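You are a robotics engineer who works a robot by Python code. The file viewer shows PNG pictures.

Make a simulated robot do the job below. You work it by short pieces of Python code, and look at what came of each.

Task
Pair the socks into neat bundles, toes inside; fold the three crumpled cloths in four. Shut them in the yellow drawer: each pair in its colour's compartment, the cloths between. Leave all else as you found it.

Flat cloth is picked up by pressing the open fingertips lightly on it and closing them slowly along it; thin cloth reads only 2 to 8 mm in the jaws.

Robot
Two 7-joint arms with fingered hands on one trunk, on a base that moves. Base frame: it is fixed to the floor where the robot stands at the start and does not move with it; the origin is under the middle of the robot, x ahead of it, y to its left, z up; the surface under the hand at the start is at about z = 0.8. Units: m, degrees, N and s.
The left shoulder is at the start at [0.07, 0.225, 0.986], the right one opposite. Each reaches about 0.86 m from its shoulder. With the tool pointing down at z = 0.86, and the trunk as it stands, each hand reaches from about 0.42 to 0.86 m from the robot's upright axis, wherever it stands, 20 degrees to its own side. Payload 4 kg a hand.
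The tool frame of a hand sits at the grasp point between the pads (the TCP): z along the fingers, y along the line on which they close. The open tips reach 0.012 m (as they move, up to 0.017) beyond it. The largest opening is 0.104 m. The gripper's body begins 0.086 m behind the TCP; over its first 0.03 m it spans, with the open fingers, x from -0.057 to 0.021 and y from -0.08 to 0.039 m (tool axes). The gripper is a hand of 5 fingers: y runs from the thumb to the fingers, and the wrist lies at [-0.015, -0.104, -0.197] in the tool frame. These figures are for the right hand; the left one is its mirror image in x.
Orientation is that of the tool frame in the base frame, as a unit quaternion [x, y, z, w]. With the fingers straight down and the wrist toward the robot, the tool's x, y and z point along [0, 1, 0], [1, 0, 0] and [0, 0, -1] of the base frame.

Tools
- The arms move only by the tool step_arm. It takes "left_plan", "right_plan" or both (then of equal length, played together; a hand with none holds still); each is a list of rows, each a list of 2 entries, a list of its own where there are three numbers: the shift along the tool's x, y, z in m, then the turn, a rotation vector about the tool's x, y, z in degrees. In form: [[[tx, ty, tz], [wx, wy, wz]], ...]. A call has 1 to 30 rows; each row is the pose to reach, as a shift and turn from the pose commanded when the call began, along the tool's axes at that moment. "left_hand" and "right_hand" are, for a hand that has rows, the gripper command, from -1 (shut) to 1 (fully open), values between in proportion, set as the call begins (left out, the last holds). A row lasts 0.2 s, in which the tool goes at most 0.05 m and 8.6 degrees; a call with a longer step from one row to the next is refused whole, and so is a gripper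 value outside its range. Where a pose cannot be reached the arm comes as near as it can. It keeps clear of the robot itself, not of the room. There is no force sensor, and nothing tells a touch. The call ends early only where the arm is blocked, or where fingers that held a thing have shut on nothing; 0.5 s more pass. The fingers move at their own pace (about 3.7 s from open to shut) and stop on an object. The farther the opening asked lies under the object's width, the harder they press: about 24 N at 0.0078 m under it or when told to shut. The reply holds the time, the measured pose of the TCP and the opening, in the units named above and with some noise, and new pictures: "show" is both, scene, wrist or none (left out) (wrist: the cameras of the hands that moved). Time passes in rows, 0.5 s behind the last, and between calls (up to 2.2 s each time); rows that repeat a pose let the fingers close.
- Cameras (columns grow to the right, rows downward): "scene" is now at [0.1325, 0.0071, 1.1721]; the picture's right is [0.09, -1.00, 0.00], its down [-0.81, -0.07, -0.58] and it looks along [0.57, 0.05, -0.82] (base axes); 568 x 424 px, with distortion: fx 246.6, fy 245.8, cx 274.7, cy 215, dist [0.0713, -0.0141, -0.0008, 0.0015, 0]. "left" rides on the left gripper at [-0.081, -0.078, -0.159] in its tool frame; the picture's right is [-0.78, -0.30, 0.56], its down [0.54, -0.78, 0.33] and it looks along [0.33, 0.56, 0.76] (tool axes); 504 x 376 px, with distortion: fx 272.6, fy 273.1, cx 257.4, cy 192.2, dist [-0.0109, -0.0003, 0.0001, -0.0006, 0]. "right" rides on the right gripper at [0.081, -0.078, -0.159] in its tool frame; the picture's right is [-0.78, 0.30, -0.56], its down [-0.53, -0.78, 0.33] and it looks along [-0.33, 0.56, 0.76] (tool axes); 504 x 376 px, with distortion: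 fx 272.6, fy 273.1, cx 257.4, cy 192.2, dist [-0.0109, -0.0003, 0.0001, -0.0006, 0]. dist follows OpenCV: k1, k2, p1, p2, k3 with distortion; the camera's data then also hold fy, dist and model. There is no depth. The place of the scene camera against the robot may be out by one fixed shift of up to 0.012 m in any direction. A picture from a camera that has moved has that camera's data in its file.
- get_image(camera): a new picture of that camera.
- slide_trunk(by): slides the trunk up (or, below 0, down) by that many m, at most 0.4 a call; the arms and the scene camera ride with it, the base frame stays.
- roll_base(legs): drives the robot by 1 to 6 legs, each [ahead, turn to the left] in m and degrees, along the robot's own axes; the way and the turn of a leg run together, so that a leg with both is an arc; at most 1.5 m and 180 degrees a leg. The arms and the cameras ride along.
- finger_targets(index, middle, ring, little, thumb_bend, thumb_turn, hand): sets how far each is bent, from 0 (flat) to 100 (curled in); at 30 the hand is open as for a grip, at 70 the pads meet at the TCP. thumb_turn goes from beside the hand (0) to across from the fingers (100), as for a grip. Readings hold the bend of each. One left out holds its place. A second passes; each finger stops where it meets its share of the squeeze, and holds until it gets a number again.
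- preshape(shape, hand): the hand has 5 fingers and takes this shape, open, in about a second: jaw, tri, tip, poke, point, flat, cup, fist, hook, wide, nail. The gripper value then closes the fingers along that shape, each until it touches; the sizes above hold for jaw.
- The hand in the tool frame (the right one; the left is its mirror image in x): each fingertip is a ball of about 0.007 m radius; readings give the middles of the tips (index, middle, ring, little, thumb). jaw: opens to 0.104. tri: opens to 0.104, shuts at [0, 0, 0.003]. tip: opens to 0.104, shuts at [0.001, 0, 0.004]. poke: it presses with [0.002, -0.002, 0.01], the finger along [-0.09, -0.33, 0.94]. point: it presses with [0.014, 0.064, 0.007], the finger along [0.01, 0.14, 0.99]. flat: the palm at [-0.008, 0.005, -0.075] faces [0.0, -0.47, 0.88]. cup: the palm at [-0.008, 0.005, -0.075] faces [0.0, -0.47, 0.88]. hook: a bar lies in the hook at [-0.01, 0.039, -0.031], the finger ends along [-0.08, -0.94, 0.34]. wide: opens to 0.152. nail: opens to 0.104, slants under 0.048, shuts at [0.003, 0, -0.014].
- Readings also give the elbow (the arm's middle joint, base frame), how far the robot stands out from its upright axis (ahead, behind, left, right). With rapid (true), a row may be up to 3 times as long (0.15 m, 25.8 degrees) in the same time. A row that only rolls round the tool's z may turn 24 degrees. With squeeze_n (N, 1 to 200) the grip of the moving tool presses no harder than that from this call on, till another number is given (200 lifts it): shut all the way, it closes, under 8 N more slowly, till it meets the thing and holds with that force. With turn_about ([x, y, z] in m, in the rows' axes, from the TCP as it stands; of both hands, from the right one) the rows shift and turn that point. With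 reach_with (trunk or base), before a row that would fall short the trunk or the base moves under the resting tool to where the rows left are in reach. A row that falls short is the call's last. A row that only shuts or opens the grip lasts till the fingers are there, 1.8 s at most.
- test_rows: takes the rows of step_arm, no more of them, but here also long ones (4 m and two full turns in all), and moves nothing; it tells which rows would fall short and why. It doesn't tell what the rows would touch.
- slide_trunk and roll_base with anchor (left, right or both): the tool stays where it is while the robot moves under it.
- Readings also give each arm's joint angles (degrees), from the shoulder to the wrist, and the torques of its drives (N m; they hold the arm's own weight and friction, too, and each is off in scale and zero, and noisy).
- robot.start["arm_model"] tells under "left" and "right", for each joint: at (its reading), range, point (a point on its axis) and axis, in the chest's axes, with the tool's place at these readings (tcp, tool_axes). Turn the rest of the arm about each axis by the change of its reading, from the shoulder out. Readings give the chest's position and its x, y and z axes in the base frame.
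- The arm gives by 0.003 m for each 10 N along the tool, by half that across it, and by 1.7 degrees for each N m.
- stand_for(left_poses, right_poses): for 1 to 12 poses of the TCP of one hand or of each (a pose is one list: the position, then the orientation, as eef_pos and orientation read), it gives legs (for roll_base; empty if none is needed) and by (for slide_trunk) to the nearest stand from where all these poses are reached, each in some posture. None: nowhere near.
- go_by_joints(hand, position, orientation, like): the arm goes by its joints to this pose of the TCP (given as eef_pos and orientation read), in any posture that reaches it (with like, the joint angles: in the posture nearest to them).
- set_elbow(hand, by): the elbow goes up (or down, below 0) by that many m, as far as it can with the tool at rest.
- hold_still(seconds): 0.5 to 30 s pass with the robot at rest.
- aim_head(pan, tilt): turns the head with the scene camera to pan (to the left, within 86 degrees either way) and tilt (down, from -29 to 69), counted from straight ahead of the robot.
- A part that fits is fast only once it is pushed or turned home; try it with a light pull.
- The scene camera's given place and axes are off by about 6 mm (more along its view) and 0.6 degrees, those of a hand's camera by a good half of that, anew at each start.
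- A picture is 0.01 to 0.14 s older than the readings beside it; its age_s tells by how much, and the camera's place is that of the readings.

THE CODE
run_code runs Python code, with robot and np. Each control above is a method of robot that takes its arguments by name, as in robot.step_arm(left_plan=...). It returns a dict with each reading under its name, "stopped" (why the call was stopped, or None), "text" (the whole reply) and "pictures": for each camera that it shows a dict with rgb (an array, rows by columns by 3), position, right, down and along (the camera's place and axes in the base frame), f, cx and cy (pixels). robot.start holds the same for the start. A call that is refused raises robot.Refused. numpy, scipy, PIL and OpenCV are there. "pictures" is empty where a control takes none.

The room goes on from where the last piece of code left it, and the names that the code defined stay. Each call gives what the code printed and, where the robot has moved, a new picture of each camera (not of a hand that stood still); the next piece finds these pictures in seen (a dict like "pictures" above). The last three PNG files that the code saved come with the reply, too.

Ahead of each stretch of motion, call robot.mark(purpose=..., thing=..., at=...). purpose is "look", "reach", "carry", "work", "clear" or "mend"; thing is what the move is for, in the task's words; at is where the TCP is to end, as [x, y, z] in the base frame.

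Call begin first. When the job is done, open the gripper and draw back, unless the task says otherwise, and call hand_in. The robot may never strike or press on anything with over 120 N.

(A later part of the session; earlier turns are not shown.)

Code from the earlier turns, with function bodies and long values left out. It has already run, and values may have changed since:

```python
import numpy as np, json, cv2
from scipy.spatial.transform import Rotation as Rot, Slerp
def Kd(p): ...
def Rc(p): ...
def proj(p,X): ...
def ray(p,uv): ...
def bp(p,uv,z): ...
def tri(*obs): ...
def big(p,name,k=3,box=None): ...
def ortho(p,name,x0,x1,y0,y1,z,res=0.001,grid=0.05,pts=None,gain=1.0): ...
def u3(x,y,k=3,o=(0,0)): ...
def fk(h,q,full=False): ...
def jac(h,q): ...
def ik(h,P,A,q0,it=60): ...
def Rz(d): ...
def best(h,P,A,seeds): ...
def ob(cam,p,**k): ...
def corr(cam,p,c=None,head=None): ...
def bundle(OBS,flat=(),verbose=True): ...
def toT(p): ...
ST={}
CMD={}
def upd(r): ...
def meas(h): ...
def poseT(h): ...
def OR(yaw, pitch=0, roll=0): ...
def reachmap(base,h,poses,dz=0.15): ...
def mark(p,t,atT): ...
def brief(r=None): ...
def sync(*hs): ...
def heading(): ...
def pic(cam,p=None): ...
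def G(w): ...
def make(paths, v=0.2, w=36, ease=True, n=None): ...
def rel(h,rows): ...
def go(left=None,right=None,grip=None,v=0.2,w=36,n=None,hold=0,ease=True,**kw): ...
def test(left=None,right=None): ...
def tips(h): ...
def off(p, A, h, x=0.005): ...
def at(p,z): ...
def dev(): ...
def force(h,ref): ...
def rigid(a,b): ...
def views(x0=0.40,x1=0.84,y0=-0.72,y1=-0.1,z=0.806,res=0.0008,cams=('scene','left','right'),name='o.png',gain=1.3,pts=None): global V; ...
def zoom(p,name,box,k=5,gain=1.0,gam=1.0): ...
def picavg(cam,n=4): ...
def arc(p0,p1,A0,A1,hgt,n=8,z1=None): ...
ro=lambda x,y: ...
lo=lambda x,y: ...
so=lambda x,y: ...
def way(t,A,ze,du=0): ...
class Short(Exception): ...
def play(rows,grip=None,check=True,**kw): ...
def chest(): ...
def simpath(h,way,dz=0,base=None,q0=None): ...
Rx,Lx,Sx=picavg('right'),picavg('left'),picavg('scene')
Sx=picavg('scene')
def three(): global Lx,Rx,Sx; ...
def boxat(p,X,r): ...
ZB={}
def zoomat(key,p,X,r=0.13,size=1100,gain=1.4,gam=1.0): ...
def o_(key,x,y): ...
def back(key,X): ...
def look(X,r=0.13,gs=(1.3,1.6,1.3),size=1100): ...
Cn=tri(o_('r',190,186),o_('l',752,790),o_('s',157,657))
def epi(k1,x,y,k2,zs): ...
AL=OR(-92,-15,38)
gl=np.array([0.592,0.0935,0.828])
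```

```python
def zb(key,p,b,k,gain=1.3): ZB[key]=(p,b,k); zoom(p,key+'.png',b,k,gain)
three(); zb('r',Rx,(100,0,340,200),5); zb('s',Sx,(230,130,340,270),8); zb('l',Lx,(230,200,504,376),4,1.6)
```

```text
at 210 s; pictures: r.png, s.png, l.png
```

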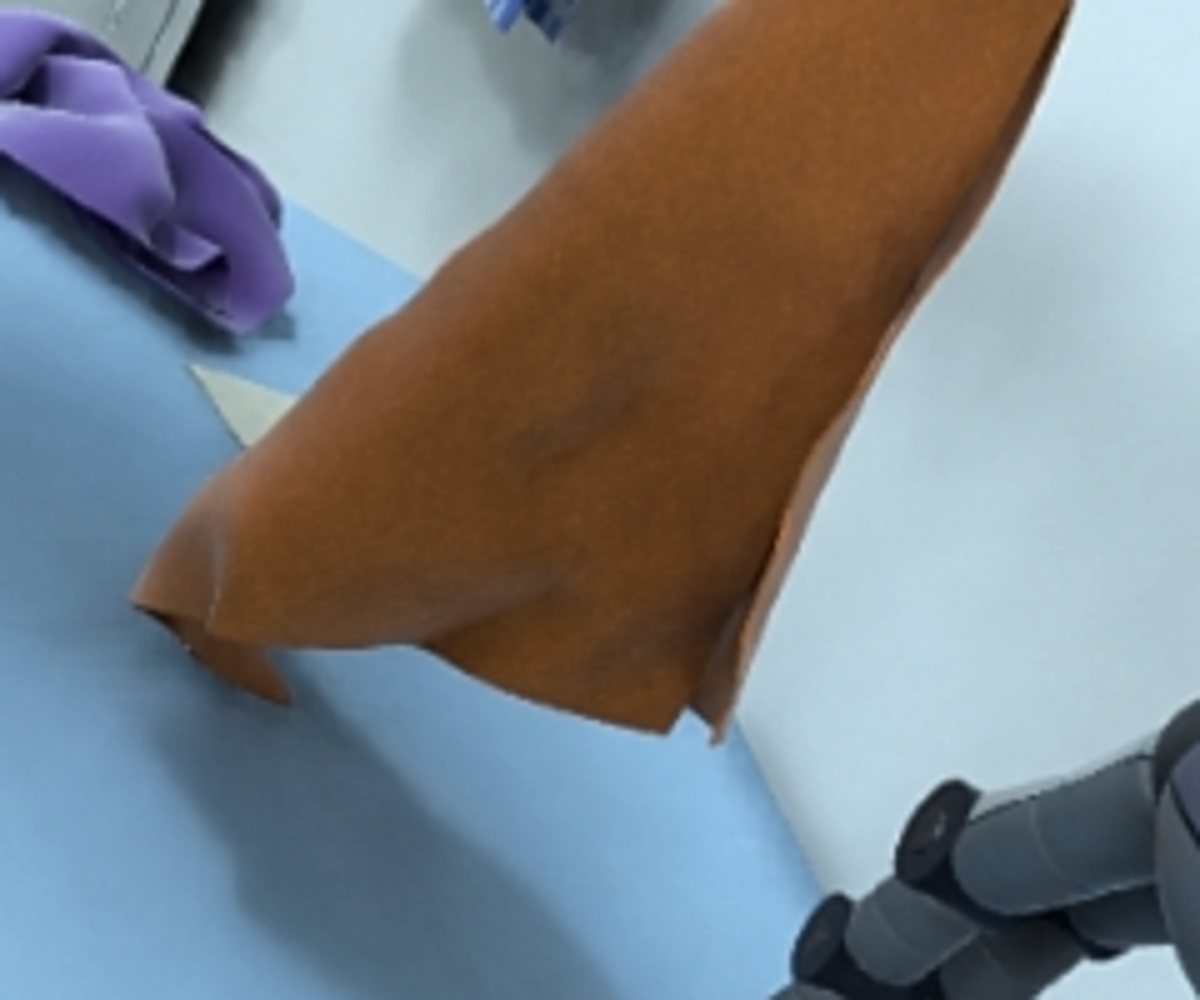

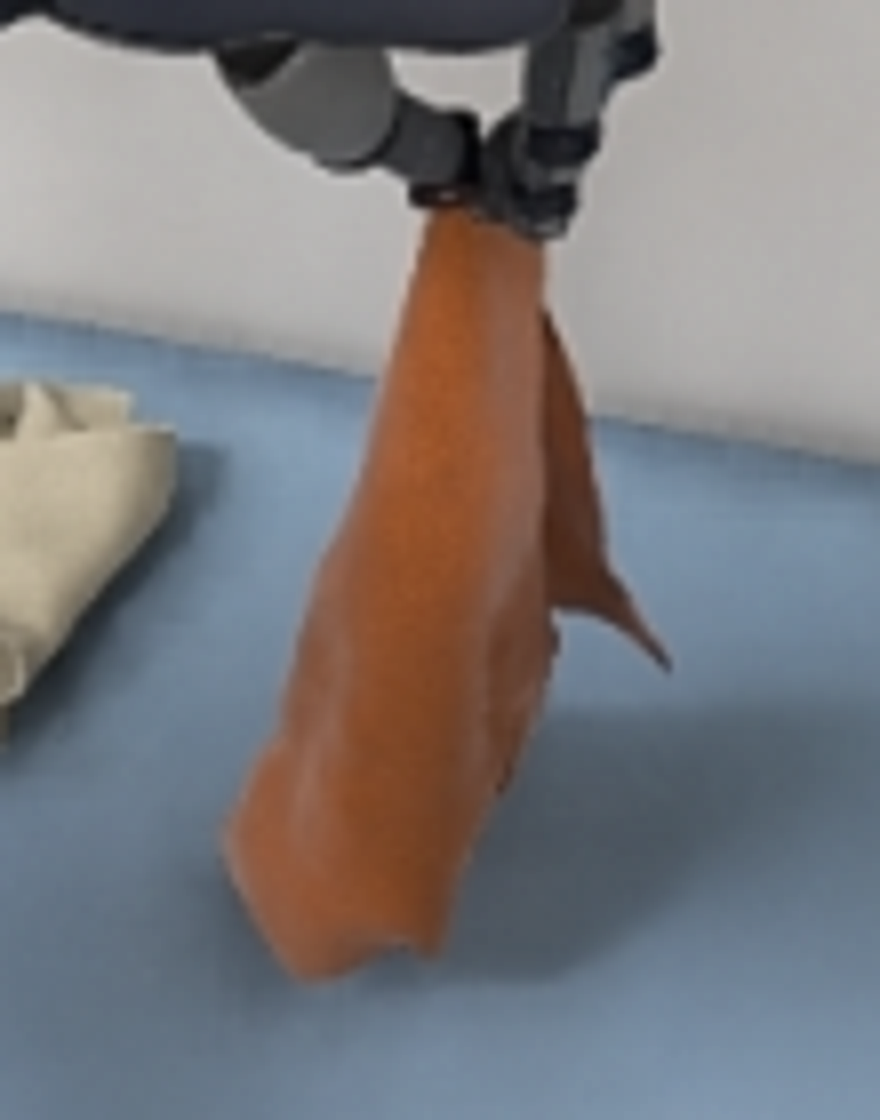

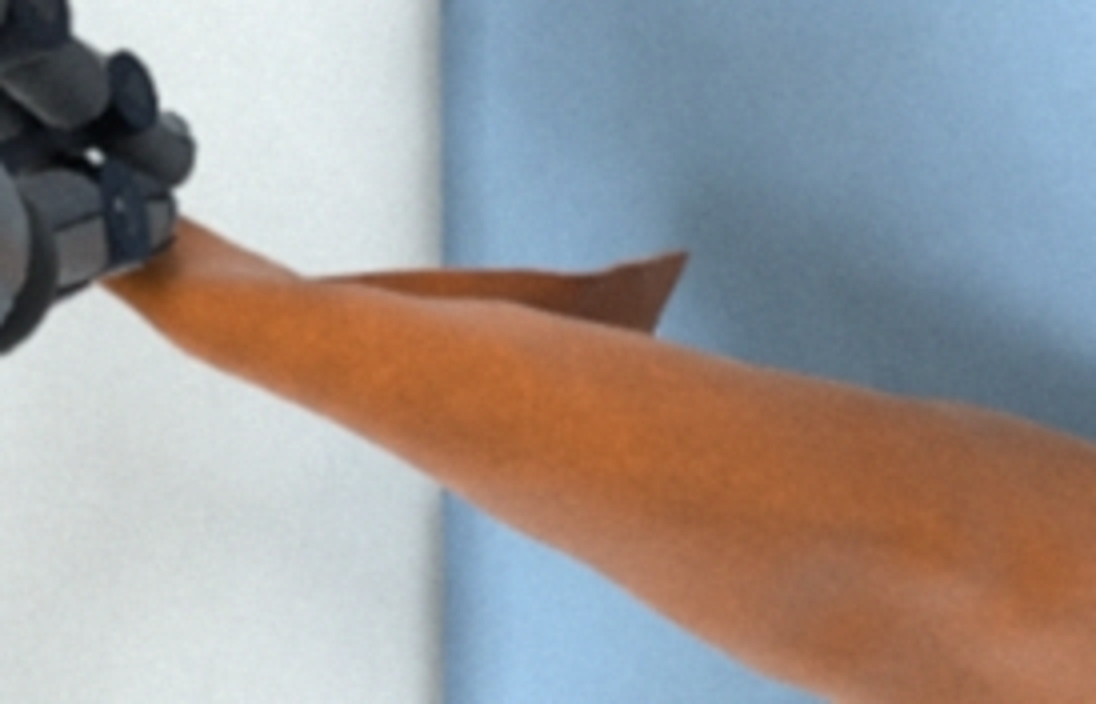

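```python
print('C',tri(o_('r',715,745),o_('s',670,670),o_('l',688,252)))
print('C?',tri(o_('r',668,733),o_('s',670,670),o_('l',688,252)))
print('bottom',tri(o_('r',133,600),o_('s',225,845)),tri(o_('r',212,632),o_('s',432,962)))
print('B'); epi('r',668,733,'sl',(0.87,0.88,0.89,0.90,0.91,0.92))
print('C edge up'); epi('s',605,560,'rl',(0.90,0.91,0.92,0.93,0.94,0.95))
print('C edge low'); epi('s',560,608,'rl',(0.88,0.89,0.90,0.91,0.92,0.93))
print(tips('left')[4])
```

```text
C (array([ 0.6188, -0.0693,  0.909 ]), [0.0018, 0.0009, 0.0013])
C? (array([ 0.6144, -0.0675,  0.9091]), [0.0058, 0.0033, 0.0025])
bottom (array([0.5544, 0.0715, 0.8104]), [0.019, 0.019]) (array([ 0.5268, -0.0123,  0.8538]), [0.001, 0.001])
B
[ 0.663 -0.004  0.87 ] [('s', [493.0, 599.0]), ('l', [657.0, 509.0])]
[ 0.648 -0.021  0.88 ] [('s', [536.0, 624.0]), ('l', [673.0, 443.0])]
[ 0.633 -0.039  0.89 ] [('s', [581.0, 651.0]), ('l', [690.0, 374.0])]
[ 0.619 -0.056  0.9  ] [('s', [628.0, 678.0]), ('l', [708.0, 303.0])]
[ 0.604 -0.073  0.91 ] [('s', [679.0, 708.0]), ('l', [726.0, 229.0])]
[ 0.589 -0.091  0.92 ] [('s', [732.0, 739.0]), ('l', [745.0, 152.0])]
C edge up
[ 0.666 -0.04   0.9  ] [('r', [777.0, 747.0]), ('l', [580.0, 371.0])]
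[ 0.658 -0.041  0.91 ] [('r', [780.0, 713.0]), ('l', [581.0, 360.0])]
[ 0.649 -0.041  0.92 ] [('r', [782.0, 678.0]), ('l', [581.0, 348.0])]
[ 0.641 -0.041  0.93 ] [('r', [785.0, 640.0]), ('l', [582.0, 335.0])]
[ 0.633 -0.042  0.94 ] [('r', [788.0, 601.0]), ('l', [582.0, 322.0])]
[ 0.625 -0.042  0.95 ] [('r', [791.0, 558.0]), ('l', [583.0, 308.0])]
C edge low
[ 0.657 -0.028  0.88 ] [('r', [699.0, 758.0]), ('l', [646.0, 422.0])]
[ 0.65  -0.029  0.89 ] [('r', [700.0, 727.0]), ('l', [647.0, 411.0])]
[ 0.642 -0.029  0.9  ] [('r', [702.0, 694.0]), ('l', [648.0, 400.0])]
[ 0.634 -0.03   0.91 ] [('r', [704.0, 659.0]), ('l', [649.0, 389.0])]
[ 0.626 -0.03   0.92 ] [('r', [706.0, 622.0]), ('l', [650.0, 376.0])]
[ 0.619 -0.031  0.93 ] [('r', [708.0, 583.0]), ('l', [651.0, 363.0])]
[ 0.58057929 -0.00692721  1.12579249]
at 210 s; pictures: none, as the robot has not moved
```

```python
AR=OR(12,0,55); gr=np.array([0.621,-0.0595,0.9175])
mark("reach","orange cloth",gr)
go(right=[((0.60,-0.15,0.925),OR(25,6,40)),(gr+[-0.002,-0.04,0.004],AR)],grip={'right':0.03},v=0.12,w=38)
print(tips('right').round(3)); look(gr,0.08)
```

```text
[[ 0.638 -0.087  0.927]
 [ 0.641 -0.097  0.912]
 [ 0.625 -0.159  0.933]
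 [ 0.625 -0.171  0.927]
 [ 0.596 -0.102  0.92 ]]
at 212 s; pictures: scene, right, r.png, l.png, s.png
```

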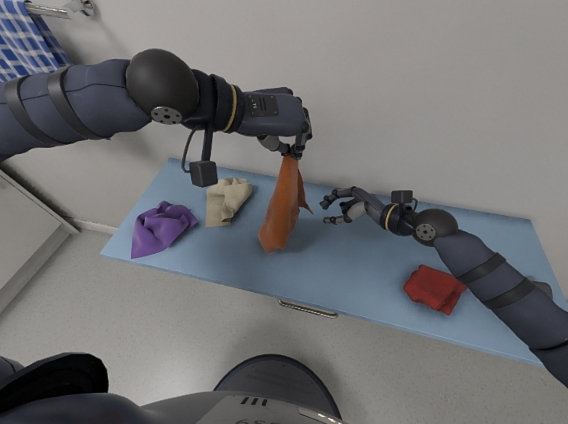

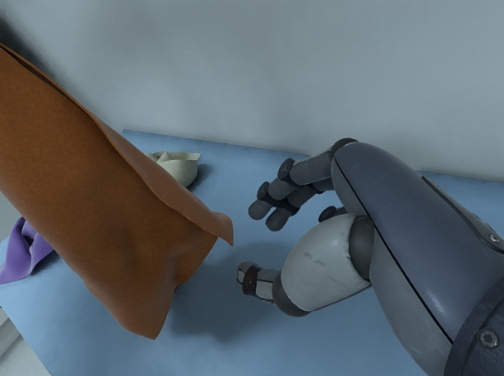

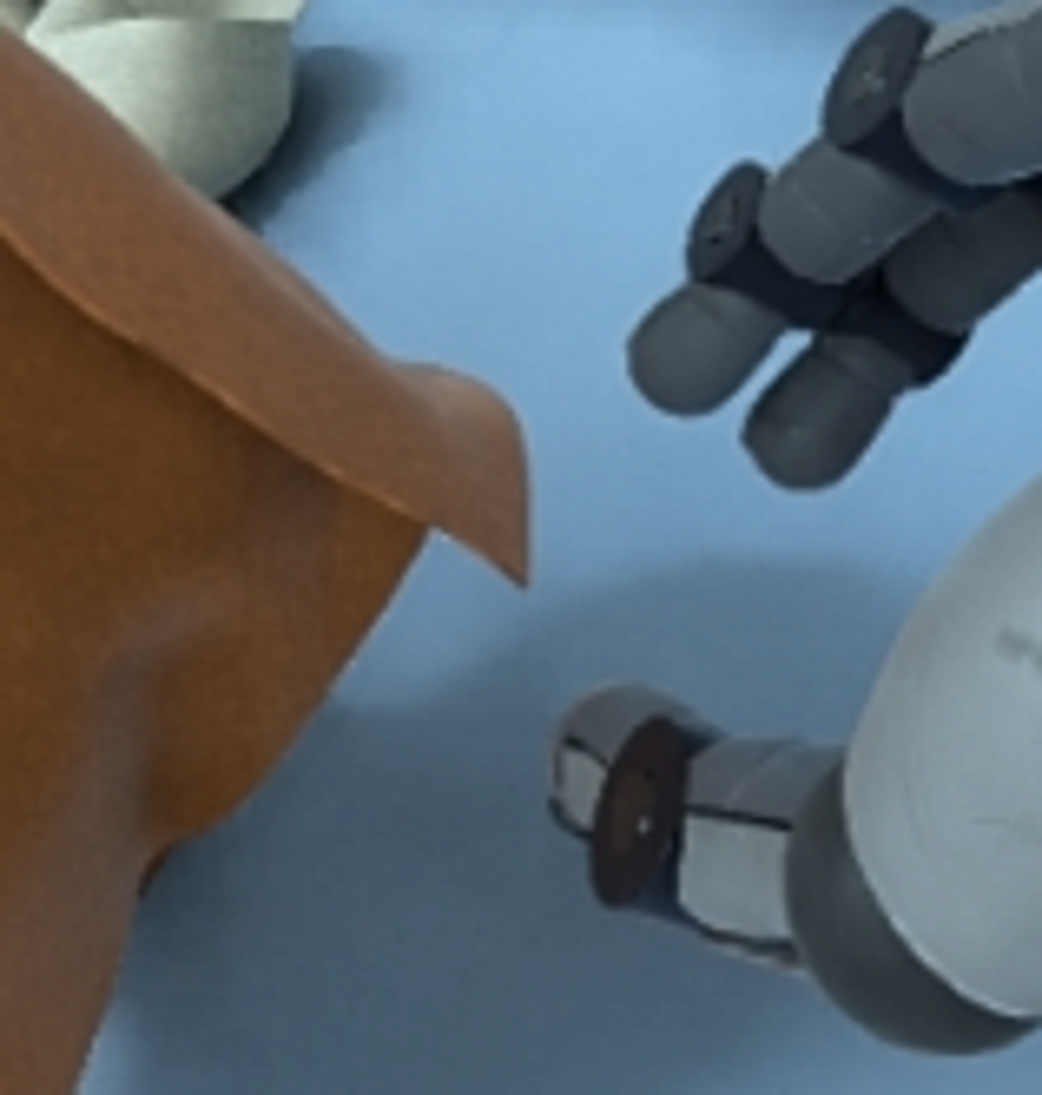

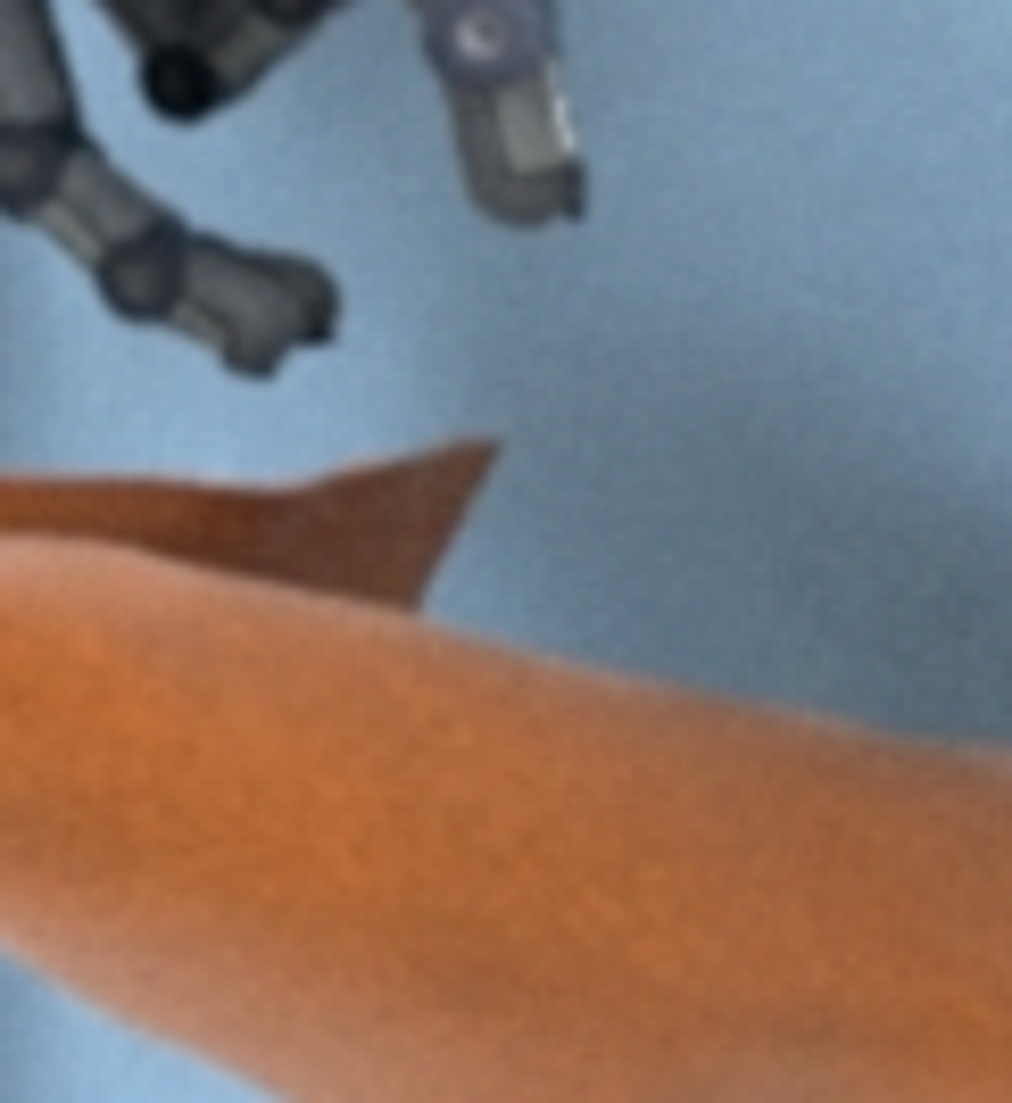

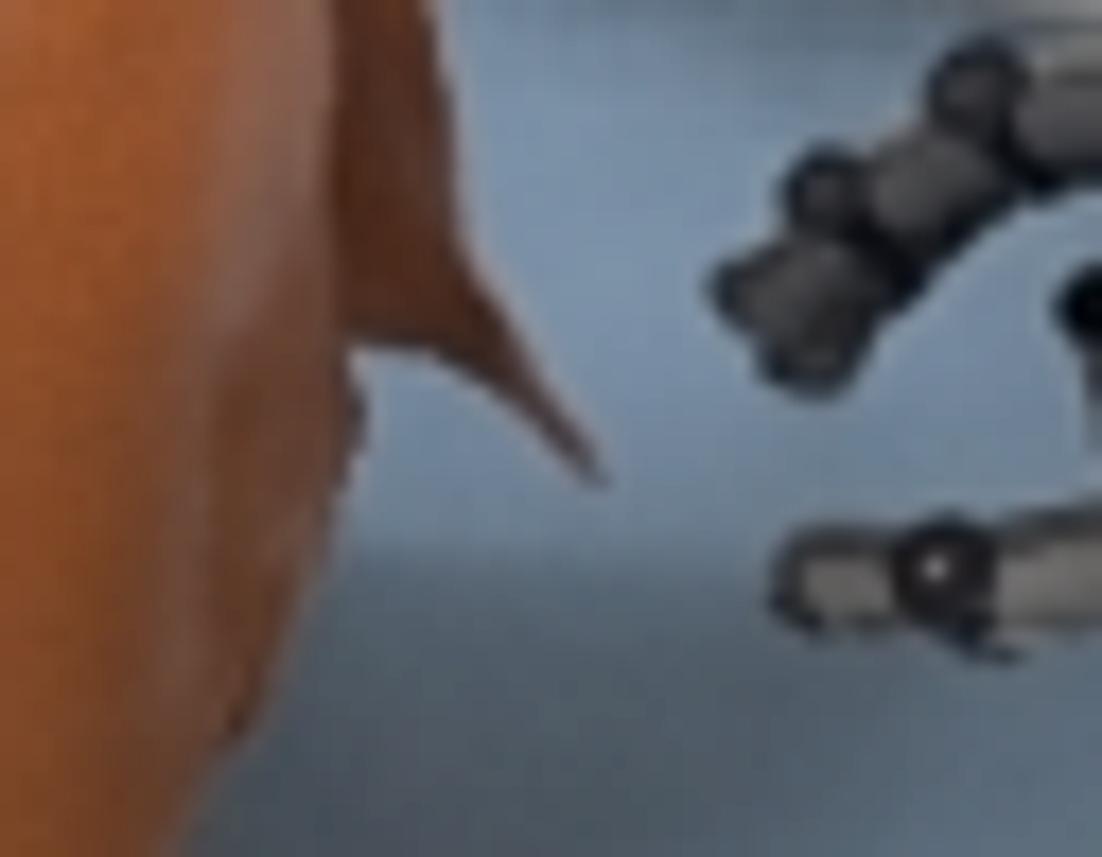

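```python
Cc=tri(o_('r',527,587),o_('s',605,487),o_('l',500,440))[0]; print(Cc)
print('upper edge'); epi('l',300,487,'rs',(0.915,0.925,0.935,0.945))
print('lower edge'); epi('l',425,590,'rs',(0.89,0.90,0.91,0.92))
```

```text
[ 0.6162 -0.0698  0.9047]
upper edge
[ 0.643 -0.065  0.915] [('r', [573.0, 345.0]), ('s', [613.0, 309.0])]
[ 0.636 -0.061  0.925] [('r', [486.0, 337.0]), ('s', [587.0, 301.0])]
[ 0.628 -0.057  0.935] [('r', [391.0, 328.0]), ('s', [560.0, 293.0])]
[ 0.621 -0.052  0.945] [('r', [289.0, 318.0]), ('s', [531.0, 285.0])]
lower edge
[ 0.641 -0.055  0.89 ] [('r', [575.0, 449.0]), ('s', [527.0, 409.0])]
[ 0.634 -0.052  0.9  ] [('r', [502.0, 442.0]), ('s', [505.0, 401.0])]
[ 0.627 -0.048  0.91 ] [('r', [423.0, 435.0]), ('s', [481.0, 392.0])]
[ 0.62  -0.045  0.92 ] [('r', [338.0, 427.0]), ('s', [458.0, 383.0])]
at 212 s; pictures: none, as the robot has not moved
```

```python
AR=OR(-12,8,55); gr=np.array([0.6228,-0.060,0.914])
go(right=[(gr+[-0.002,-0.022,0.004],OR(-5,5,55)),(gr,AR)],v=0.06,w=30)
go(right=[(gr,AR)],n=1,hold=4,grip={'right':0},squeeze_n=8)
print(ST['right_fingertips'],ST['right_gripper_width']); look(gr,0.08,size=800)
```

```text
[[0.0091, 0.0008, 0.0037], [-0.0069, 0.0013, 0.0047], [-0.024, -0.0064, -0.0651], [-0.0371, -0.006, -0.0698], [0.0009, -0.0085, 0.0041]] 0.0
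at 217 s; pictures: scene, right, r.png, l.png, s.png
```

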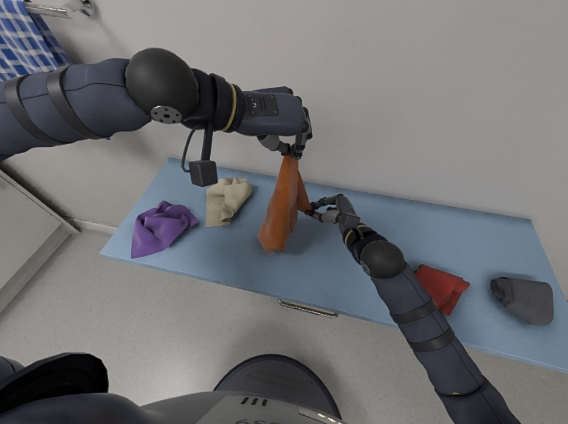

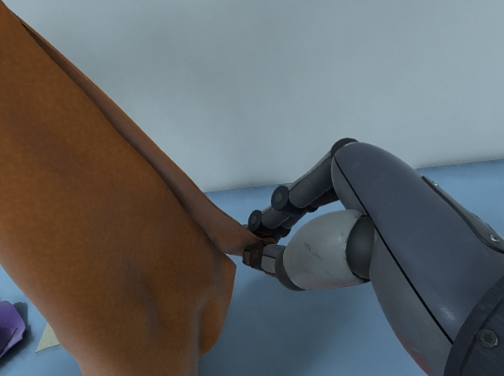

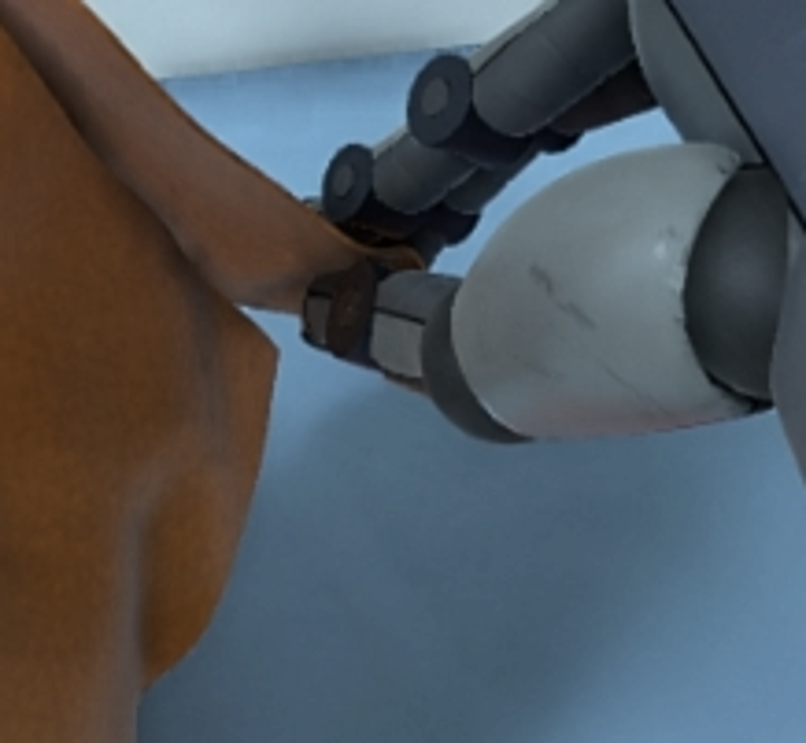

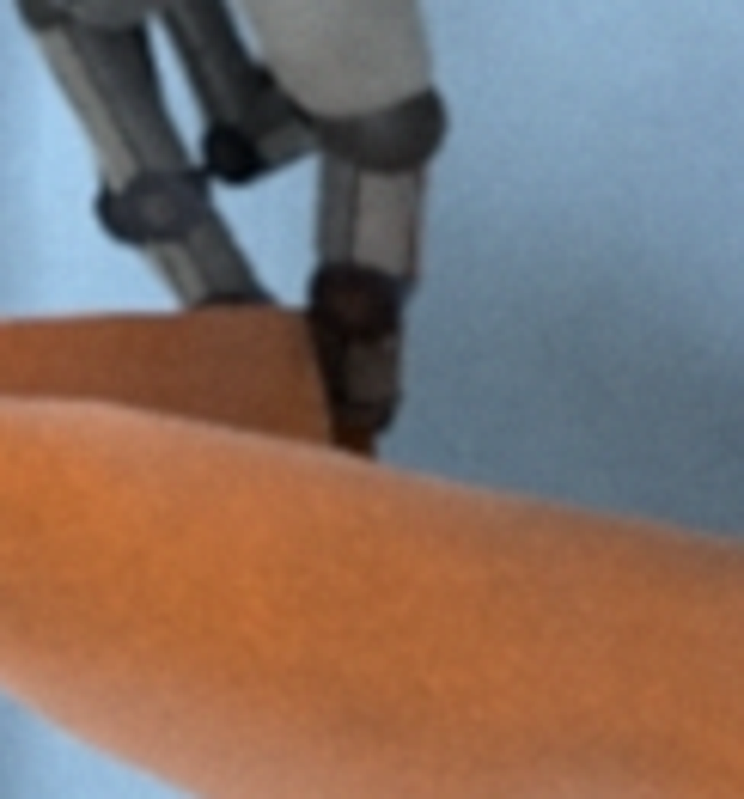

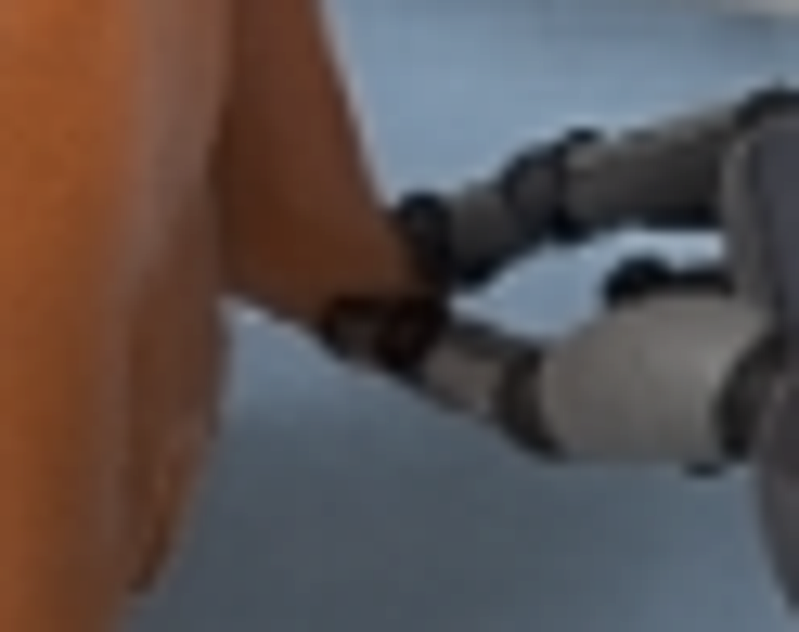

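```python
def spread(pl1,pr1,Al,Ar,L,n=6):
    pl0,Al0=CMD['left']; pr0,Ar0=CMD['right']; pl1=np.array(pl1,float); pr1=np.array(pr1,float)
    sl=Slerp([0,1],Rot.from_matrix([Al0,Al])); sr=Slerp([0,1],Rot.from_matrix([Ar0,Ar])); wl=[];wr=[]
    d0=pr0-pl0; d1=pr1-pl1; L0=np.linalg.norm(d0); L1=np.linalg.norm(d1)
    for i in range(1,n+1):
        f=i/n; pl=pl0+(pl1-pl0)*f; d=d0/L0*(1-f)+d1/L1*f; d/=np.linalg.norm(d); Lf=L1 if i==n else min(L,L0*(1-f)+L1*f)
        wl.append((pl,sl(f).as_matrix())); wr.append((pl+d*Lf,sr(f).as_matrix()))
    return wl,wr
AL=OR(-62,12,15); AR=OR(25,8,5)
wl,wr=spread((0.56,-0.02,1.09),(0.56,-0.24,1.09),AL,AR,0.212)
mark("work","orange cloth",(0.56,-0.24,1.09))
go(left=wl,right=wr,v=0.14,w=34)
three(); three(); zb('s',Sx,(220,130,460,330),5); zb('r',Rx,(0,0,330,376),2.6); zb('l',Lx,(170,0,504,376),2.6,1.6)
```

```text
at 222 s; pictures: scene, right, left, s.png, r.png, l.png
```

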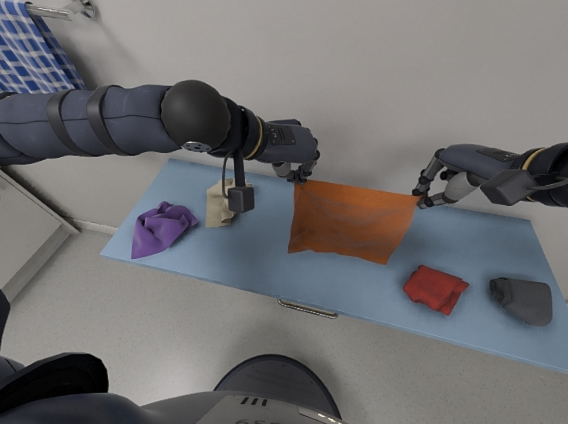

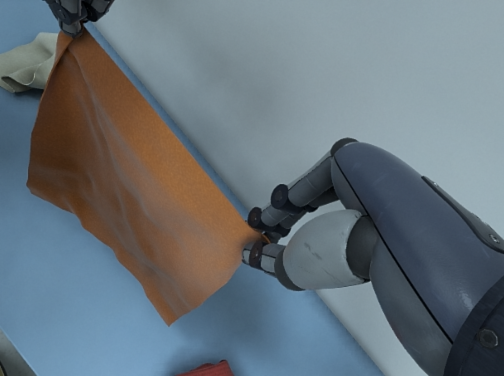

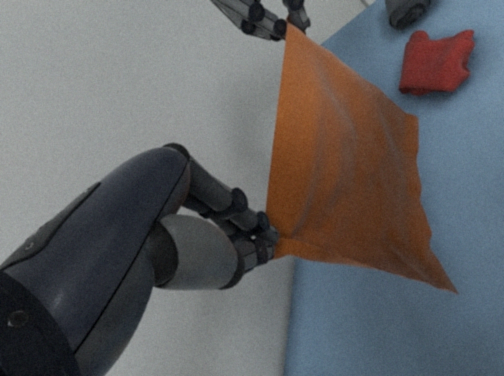

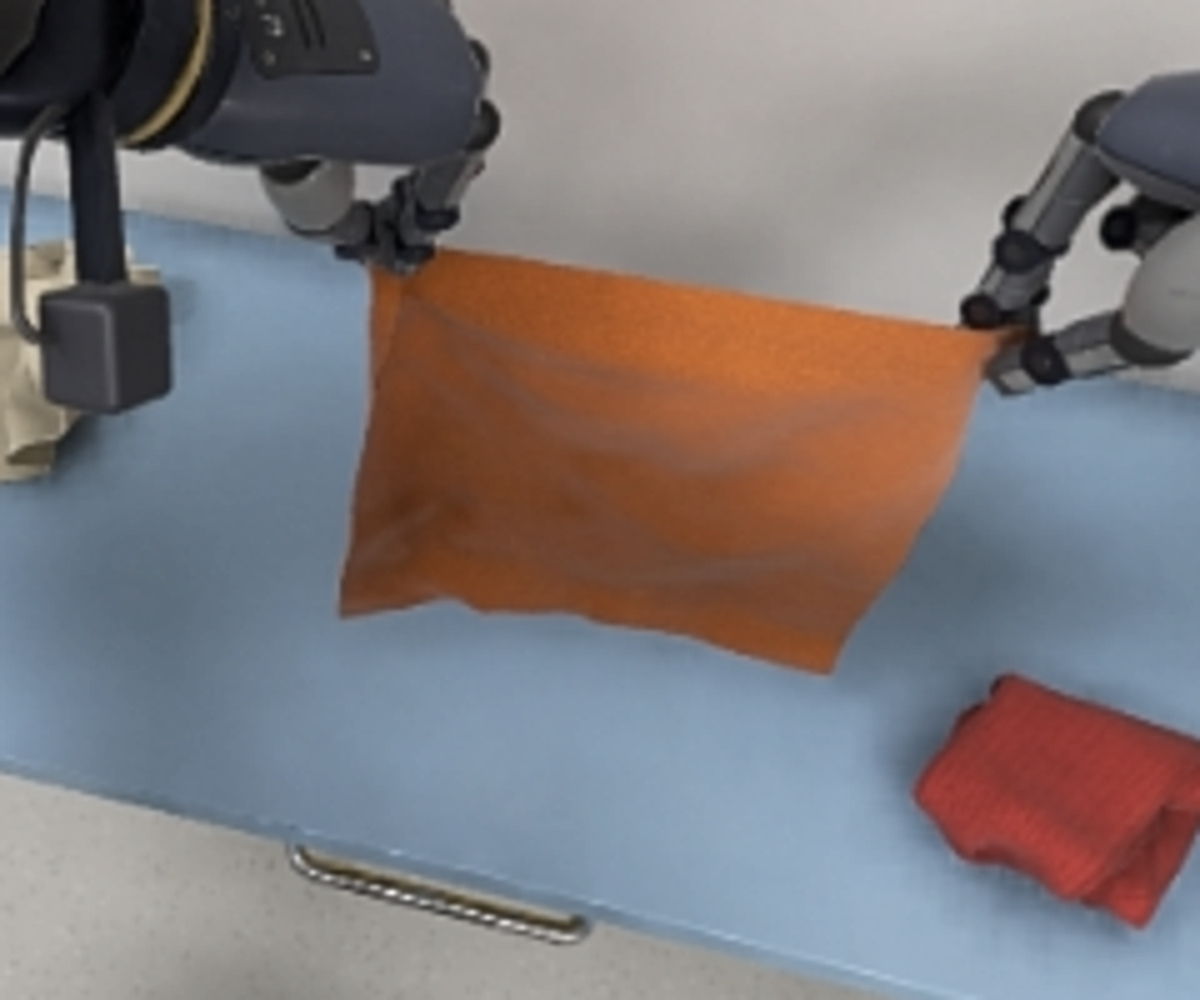

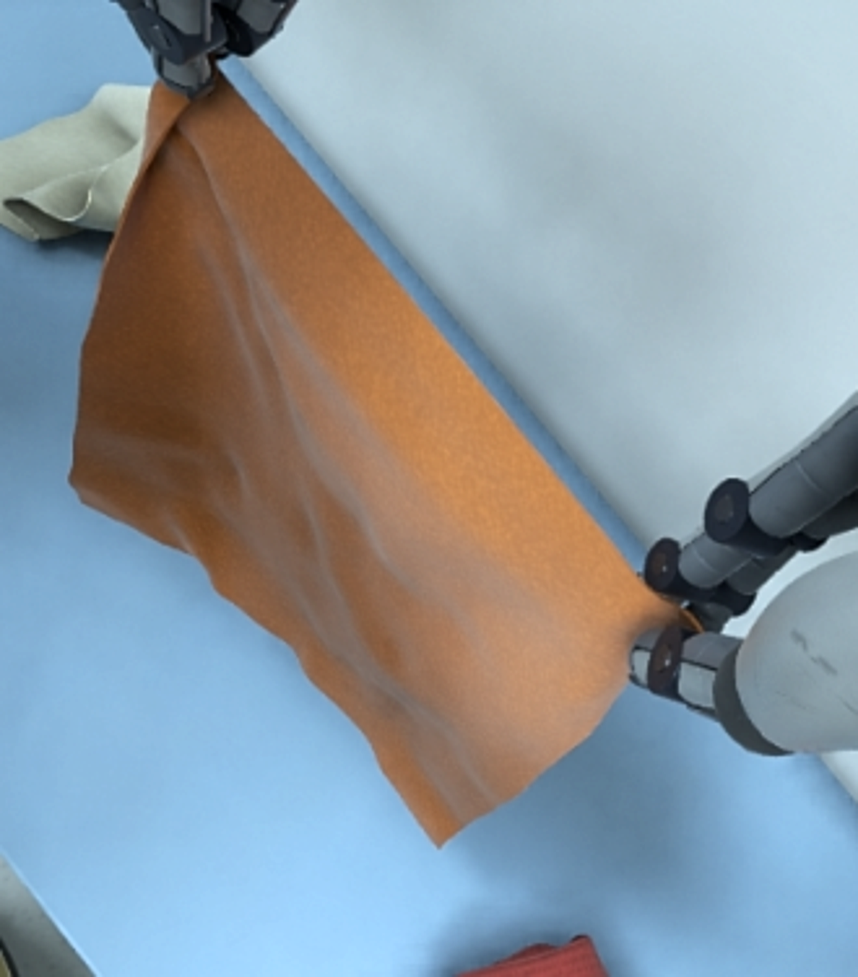

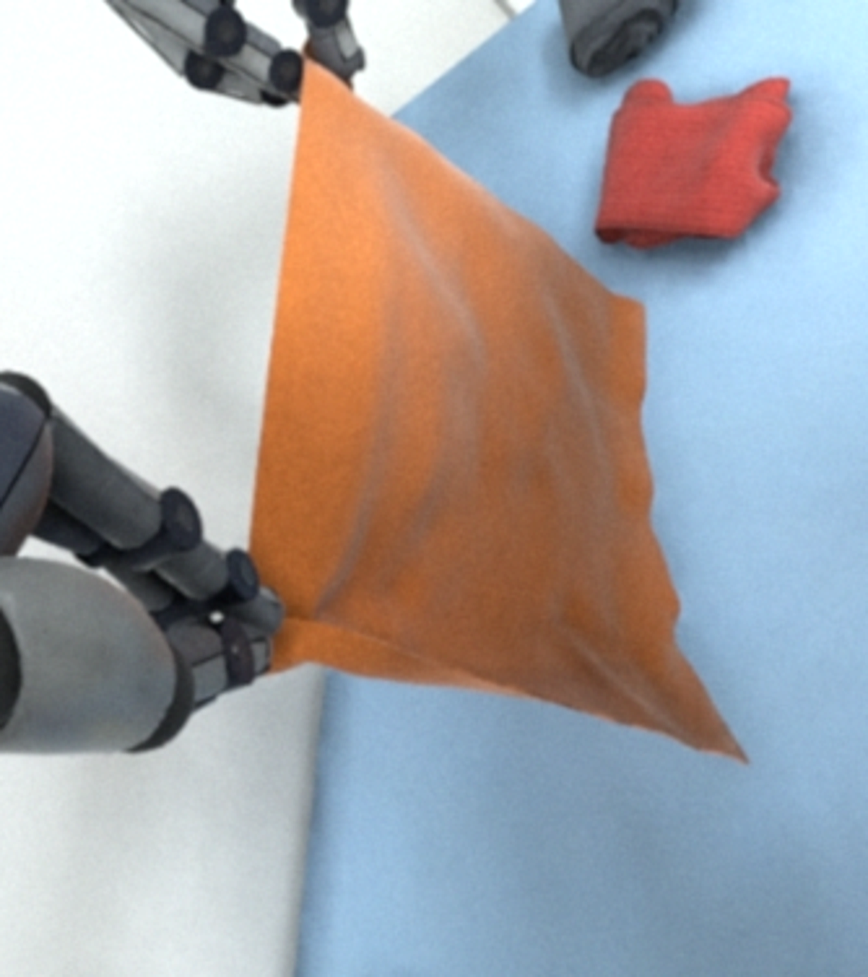

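```python
BL=tri(o_('s',340,617),o_('r',70,482),o_('l',749,763)); BR=tri(o_('s',832,674),o_('r',440,848),o_('l',644,305)); print(BL,BR,np.linalg.norm(BL[0]-BR[0]))
print('top right corner',tri(o_('s',1035,335),o_('r',703,630),o_('l',305,45)))
print(tips('left')[[0,1,4]].round(3),tips('right')[[0,1,4]].round(3))
zb('r',Rx,(30,0,130,80),10); zb('l',Lx,(230,200,330,290),9,1.6)
```

```text
(array([ 0.5167, -0.0232,  0.8652]), [0.0024, 0.0033, 0.0011]) (array([ 0.5491, -0.2664,  0.8519]), [0.0006, 0.0005, 0.0001]) 0.24570895384580516
top right corner (array([ 0.5589, -0.2441,  1.1003]), [0.0019, 0.0014, 0.0006])
[[ 0.555 -0.029  1.083]
 [ 0.569 -0.018  1.088]
 [ 0.558 -0.019  1.086]] [[ 0.559 -0.228  1.088]
 [ 0.564 -0.245  1.085]
 [ 0.55  -0.242  1.085]]
at 222 s; pictures: r.png, l.png
```

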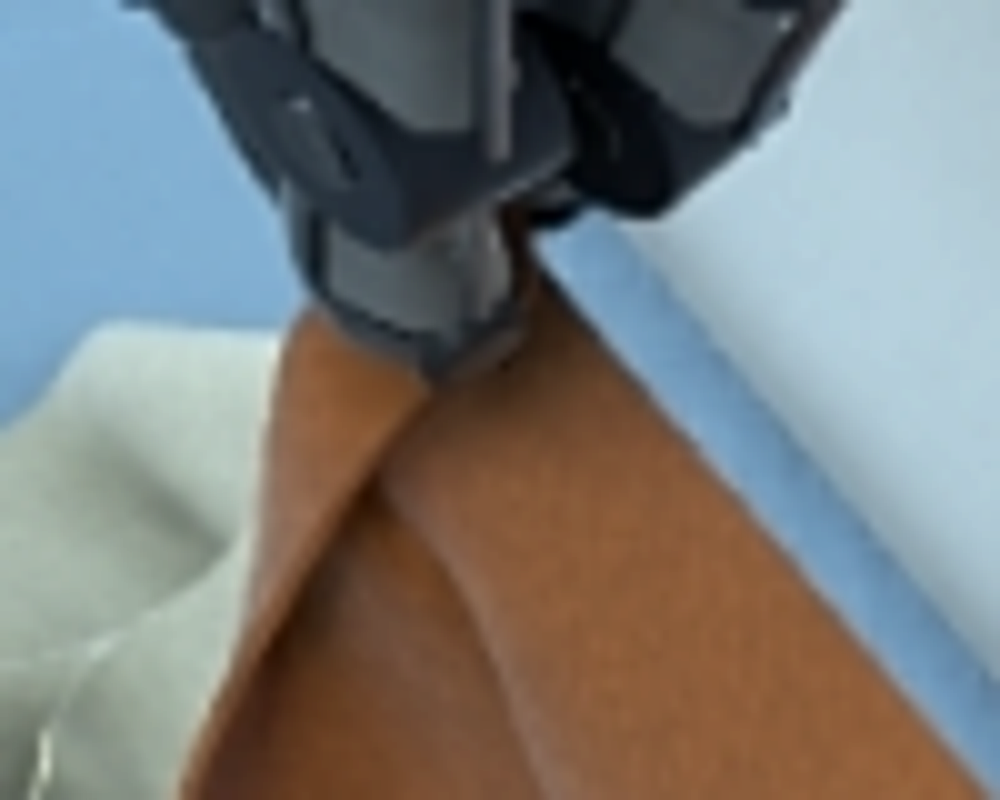

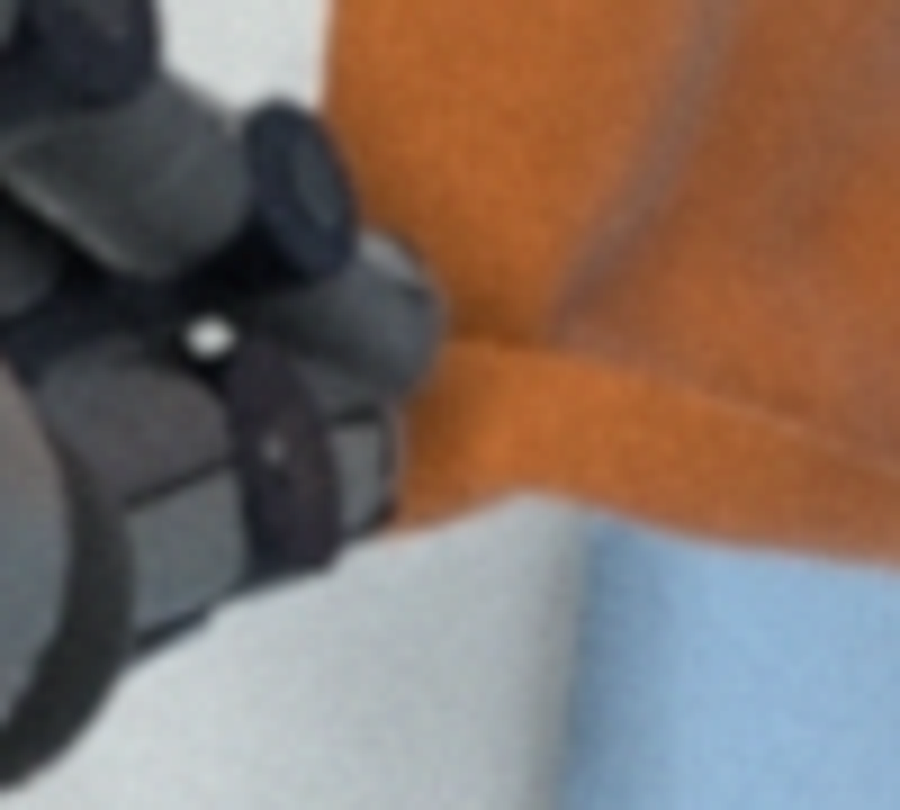

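```python
AL=OR(-95,0,20); AR=OR(20,10,5); vl,vr=-0.018,-0.24
path=[(0.49,1.06),(0.555,1.015),(0.62,0.965),(0.665,0.93)]
mark("work","orange cloth",(0.665,vr,0.93))
go(left=[((u,vl,z),AL) for u,z in path],right=[((u,vr,z),AR) for u,z in path],v=0.1,w=34)
three(); zb('s',Sx,(240,170,440,330),6); zb('r',Rx,(0,0,330,376),2.6); zb('l',Lx,(170,0,504,376),2.6,1.6)
```

```text
Traceback (most recent call last):
  File "code75", line 5, in <module>
    go(left=[((u,vl,z),AL) for u,z in path],right=[((u,vr,z),AR) for u,z in path],v=0.1,w=34)
    ~~^^^^^^^^^^^^^^^^^^^^^^^^^^^^^^^^^^^^^^^^^^^^^^^^^^^^^^^^^^^^^^^^^^^^^^^^^^^^^^^^^^^^^^^
  File "code13", line 45, in go
    return play(rows,grip,**kw)
  File "code46", line 8, in play
    if 'every row is in reach' not in t: raise Short(t)
                                         ^^^^^^^^^^^^^^
Short: right hand would fall short: row 3, 4, 5, 6, 7, 8 (row 3: joint 4 at its end (1 is at the shoulder); short by 0.011 m and 1.0 degrees; another posture of the arm reaches the last pose; with reach_with the robot looks for a place from which the rows are in reach)
left fingertips at the last pose, as now bent (base frame): [[0.643, 0.138, 0.922], [0.66, 0.144, 0.928], [0.65, 0.148, 1.001], [0.659, 0.15, 1.009], [0.649, 0.146, 0.927]]
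right fingertips at the last pose, as now bent (base frame): [[0.7, -0.062, 0.928], [0.709, -0.076, 0.925], [0.708, -0.106, 0.992], [0.713, -0.117, 0.996], [0.696, -0.076, 0.925]]
at 222 s; pictures: scene
```

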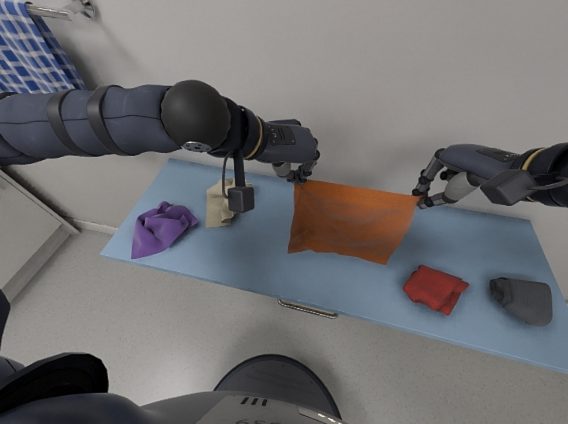

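```python
AR=OR(22,3,5)
path=[(0.548,1.06),(0.595,1.015),(0.65,0.965),(0.69,0.93)]
mark("work","orange cloth",(0.69,vr,0.93))
go(left=[((u,vl,z),AL) for u,z in path],right=[((u,vr,z),AR) for u,z in path],v=0.1,w=34)
three(); zb('s',Sx,(240,170,440,330),6); zb('r',Rx,(0,0,330,376),2.6); zb('l',Lx,(170,0,504,376),2.6,1.6)
```

```text
at 226 s; pictures: scene, right, left, s.png, r.png, l.png
```

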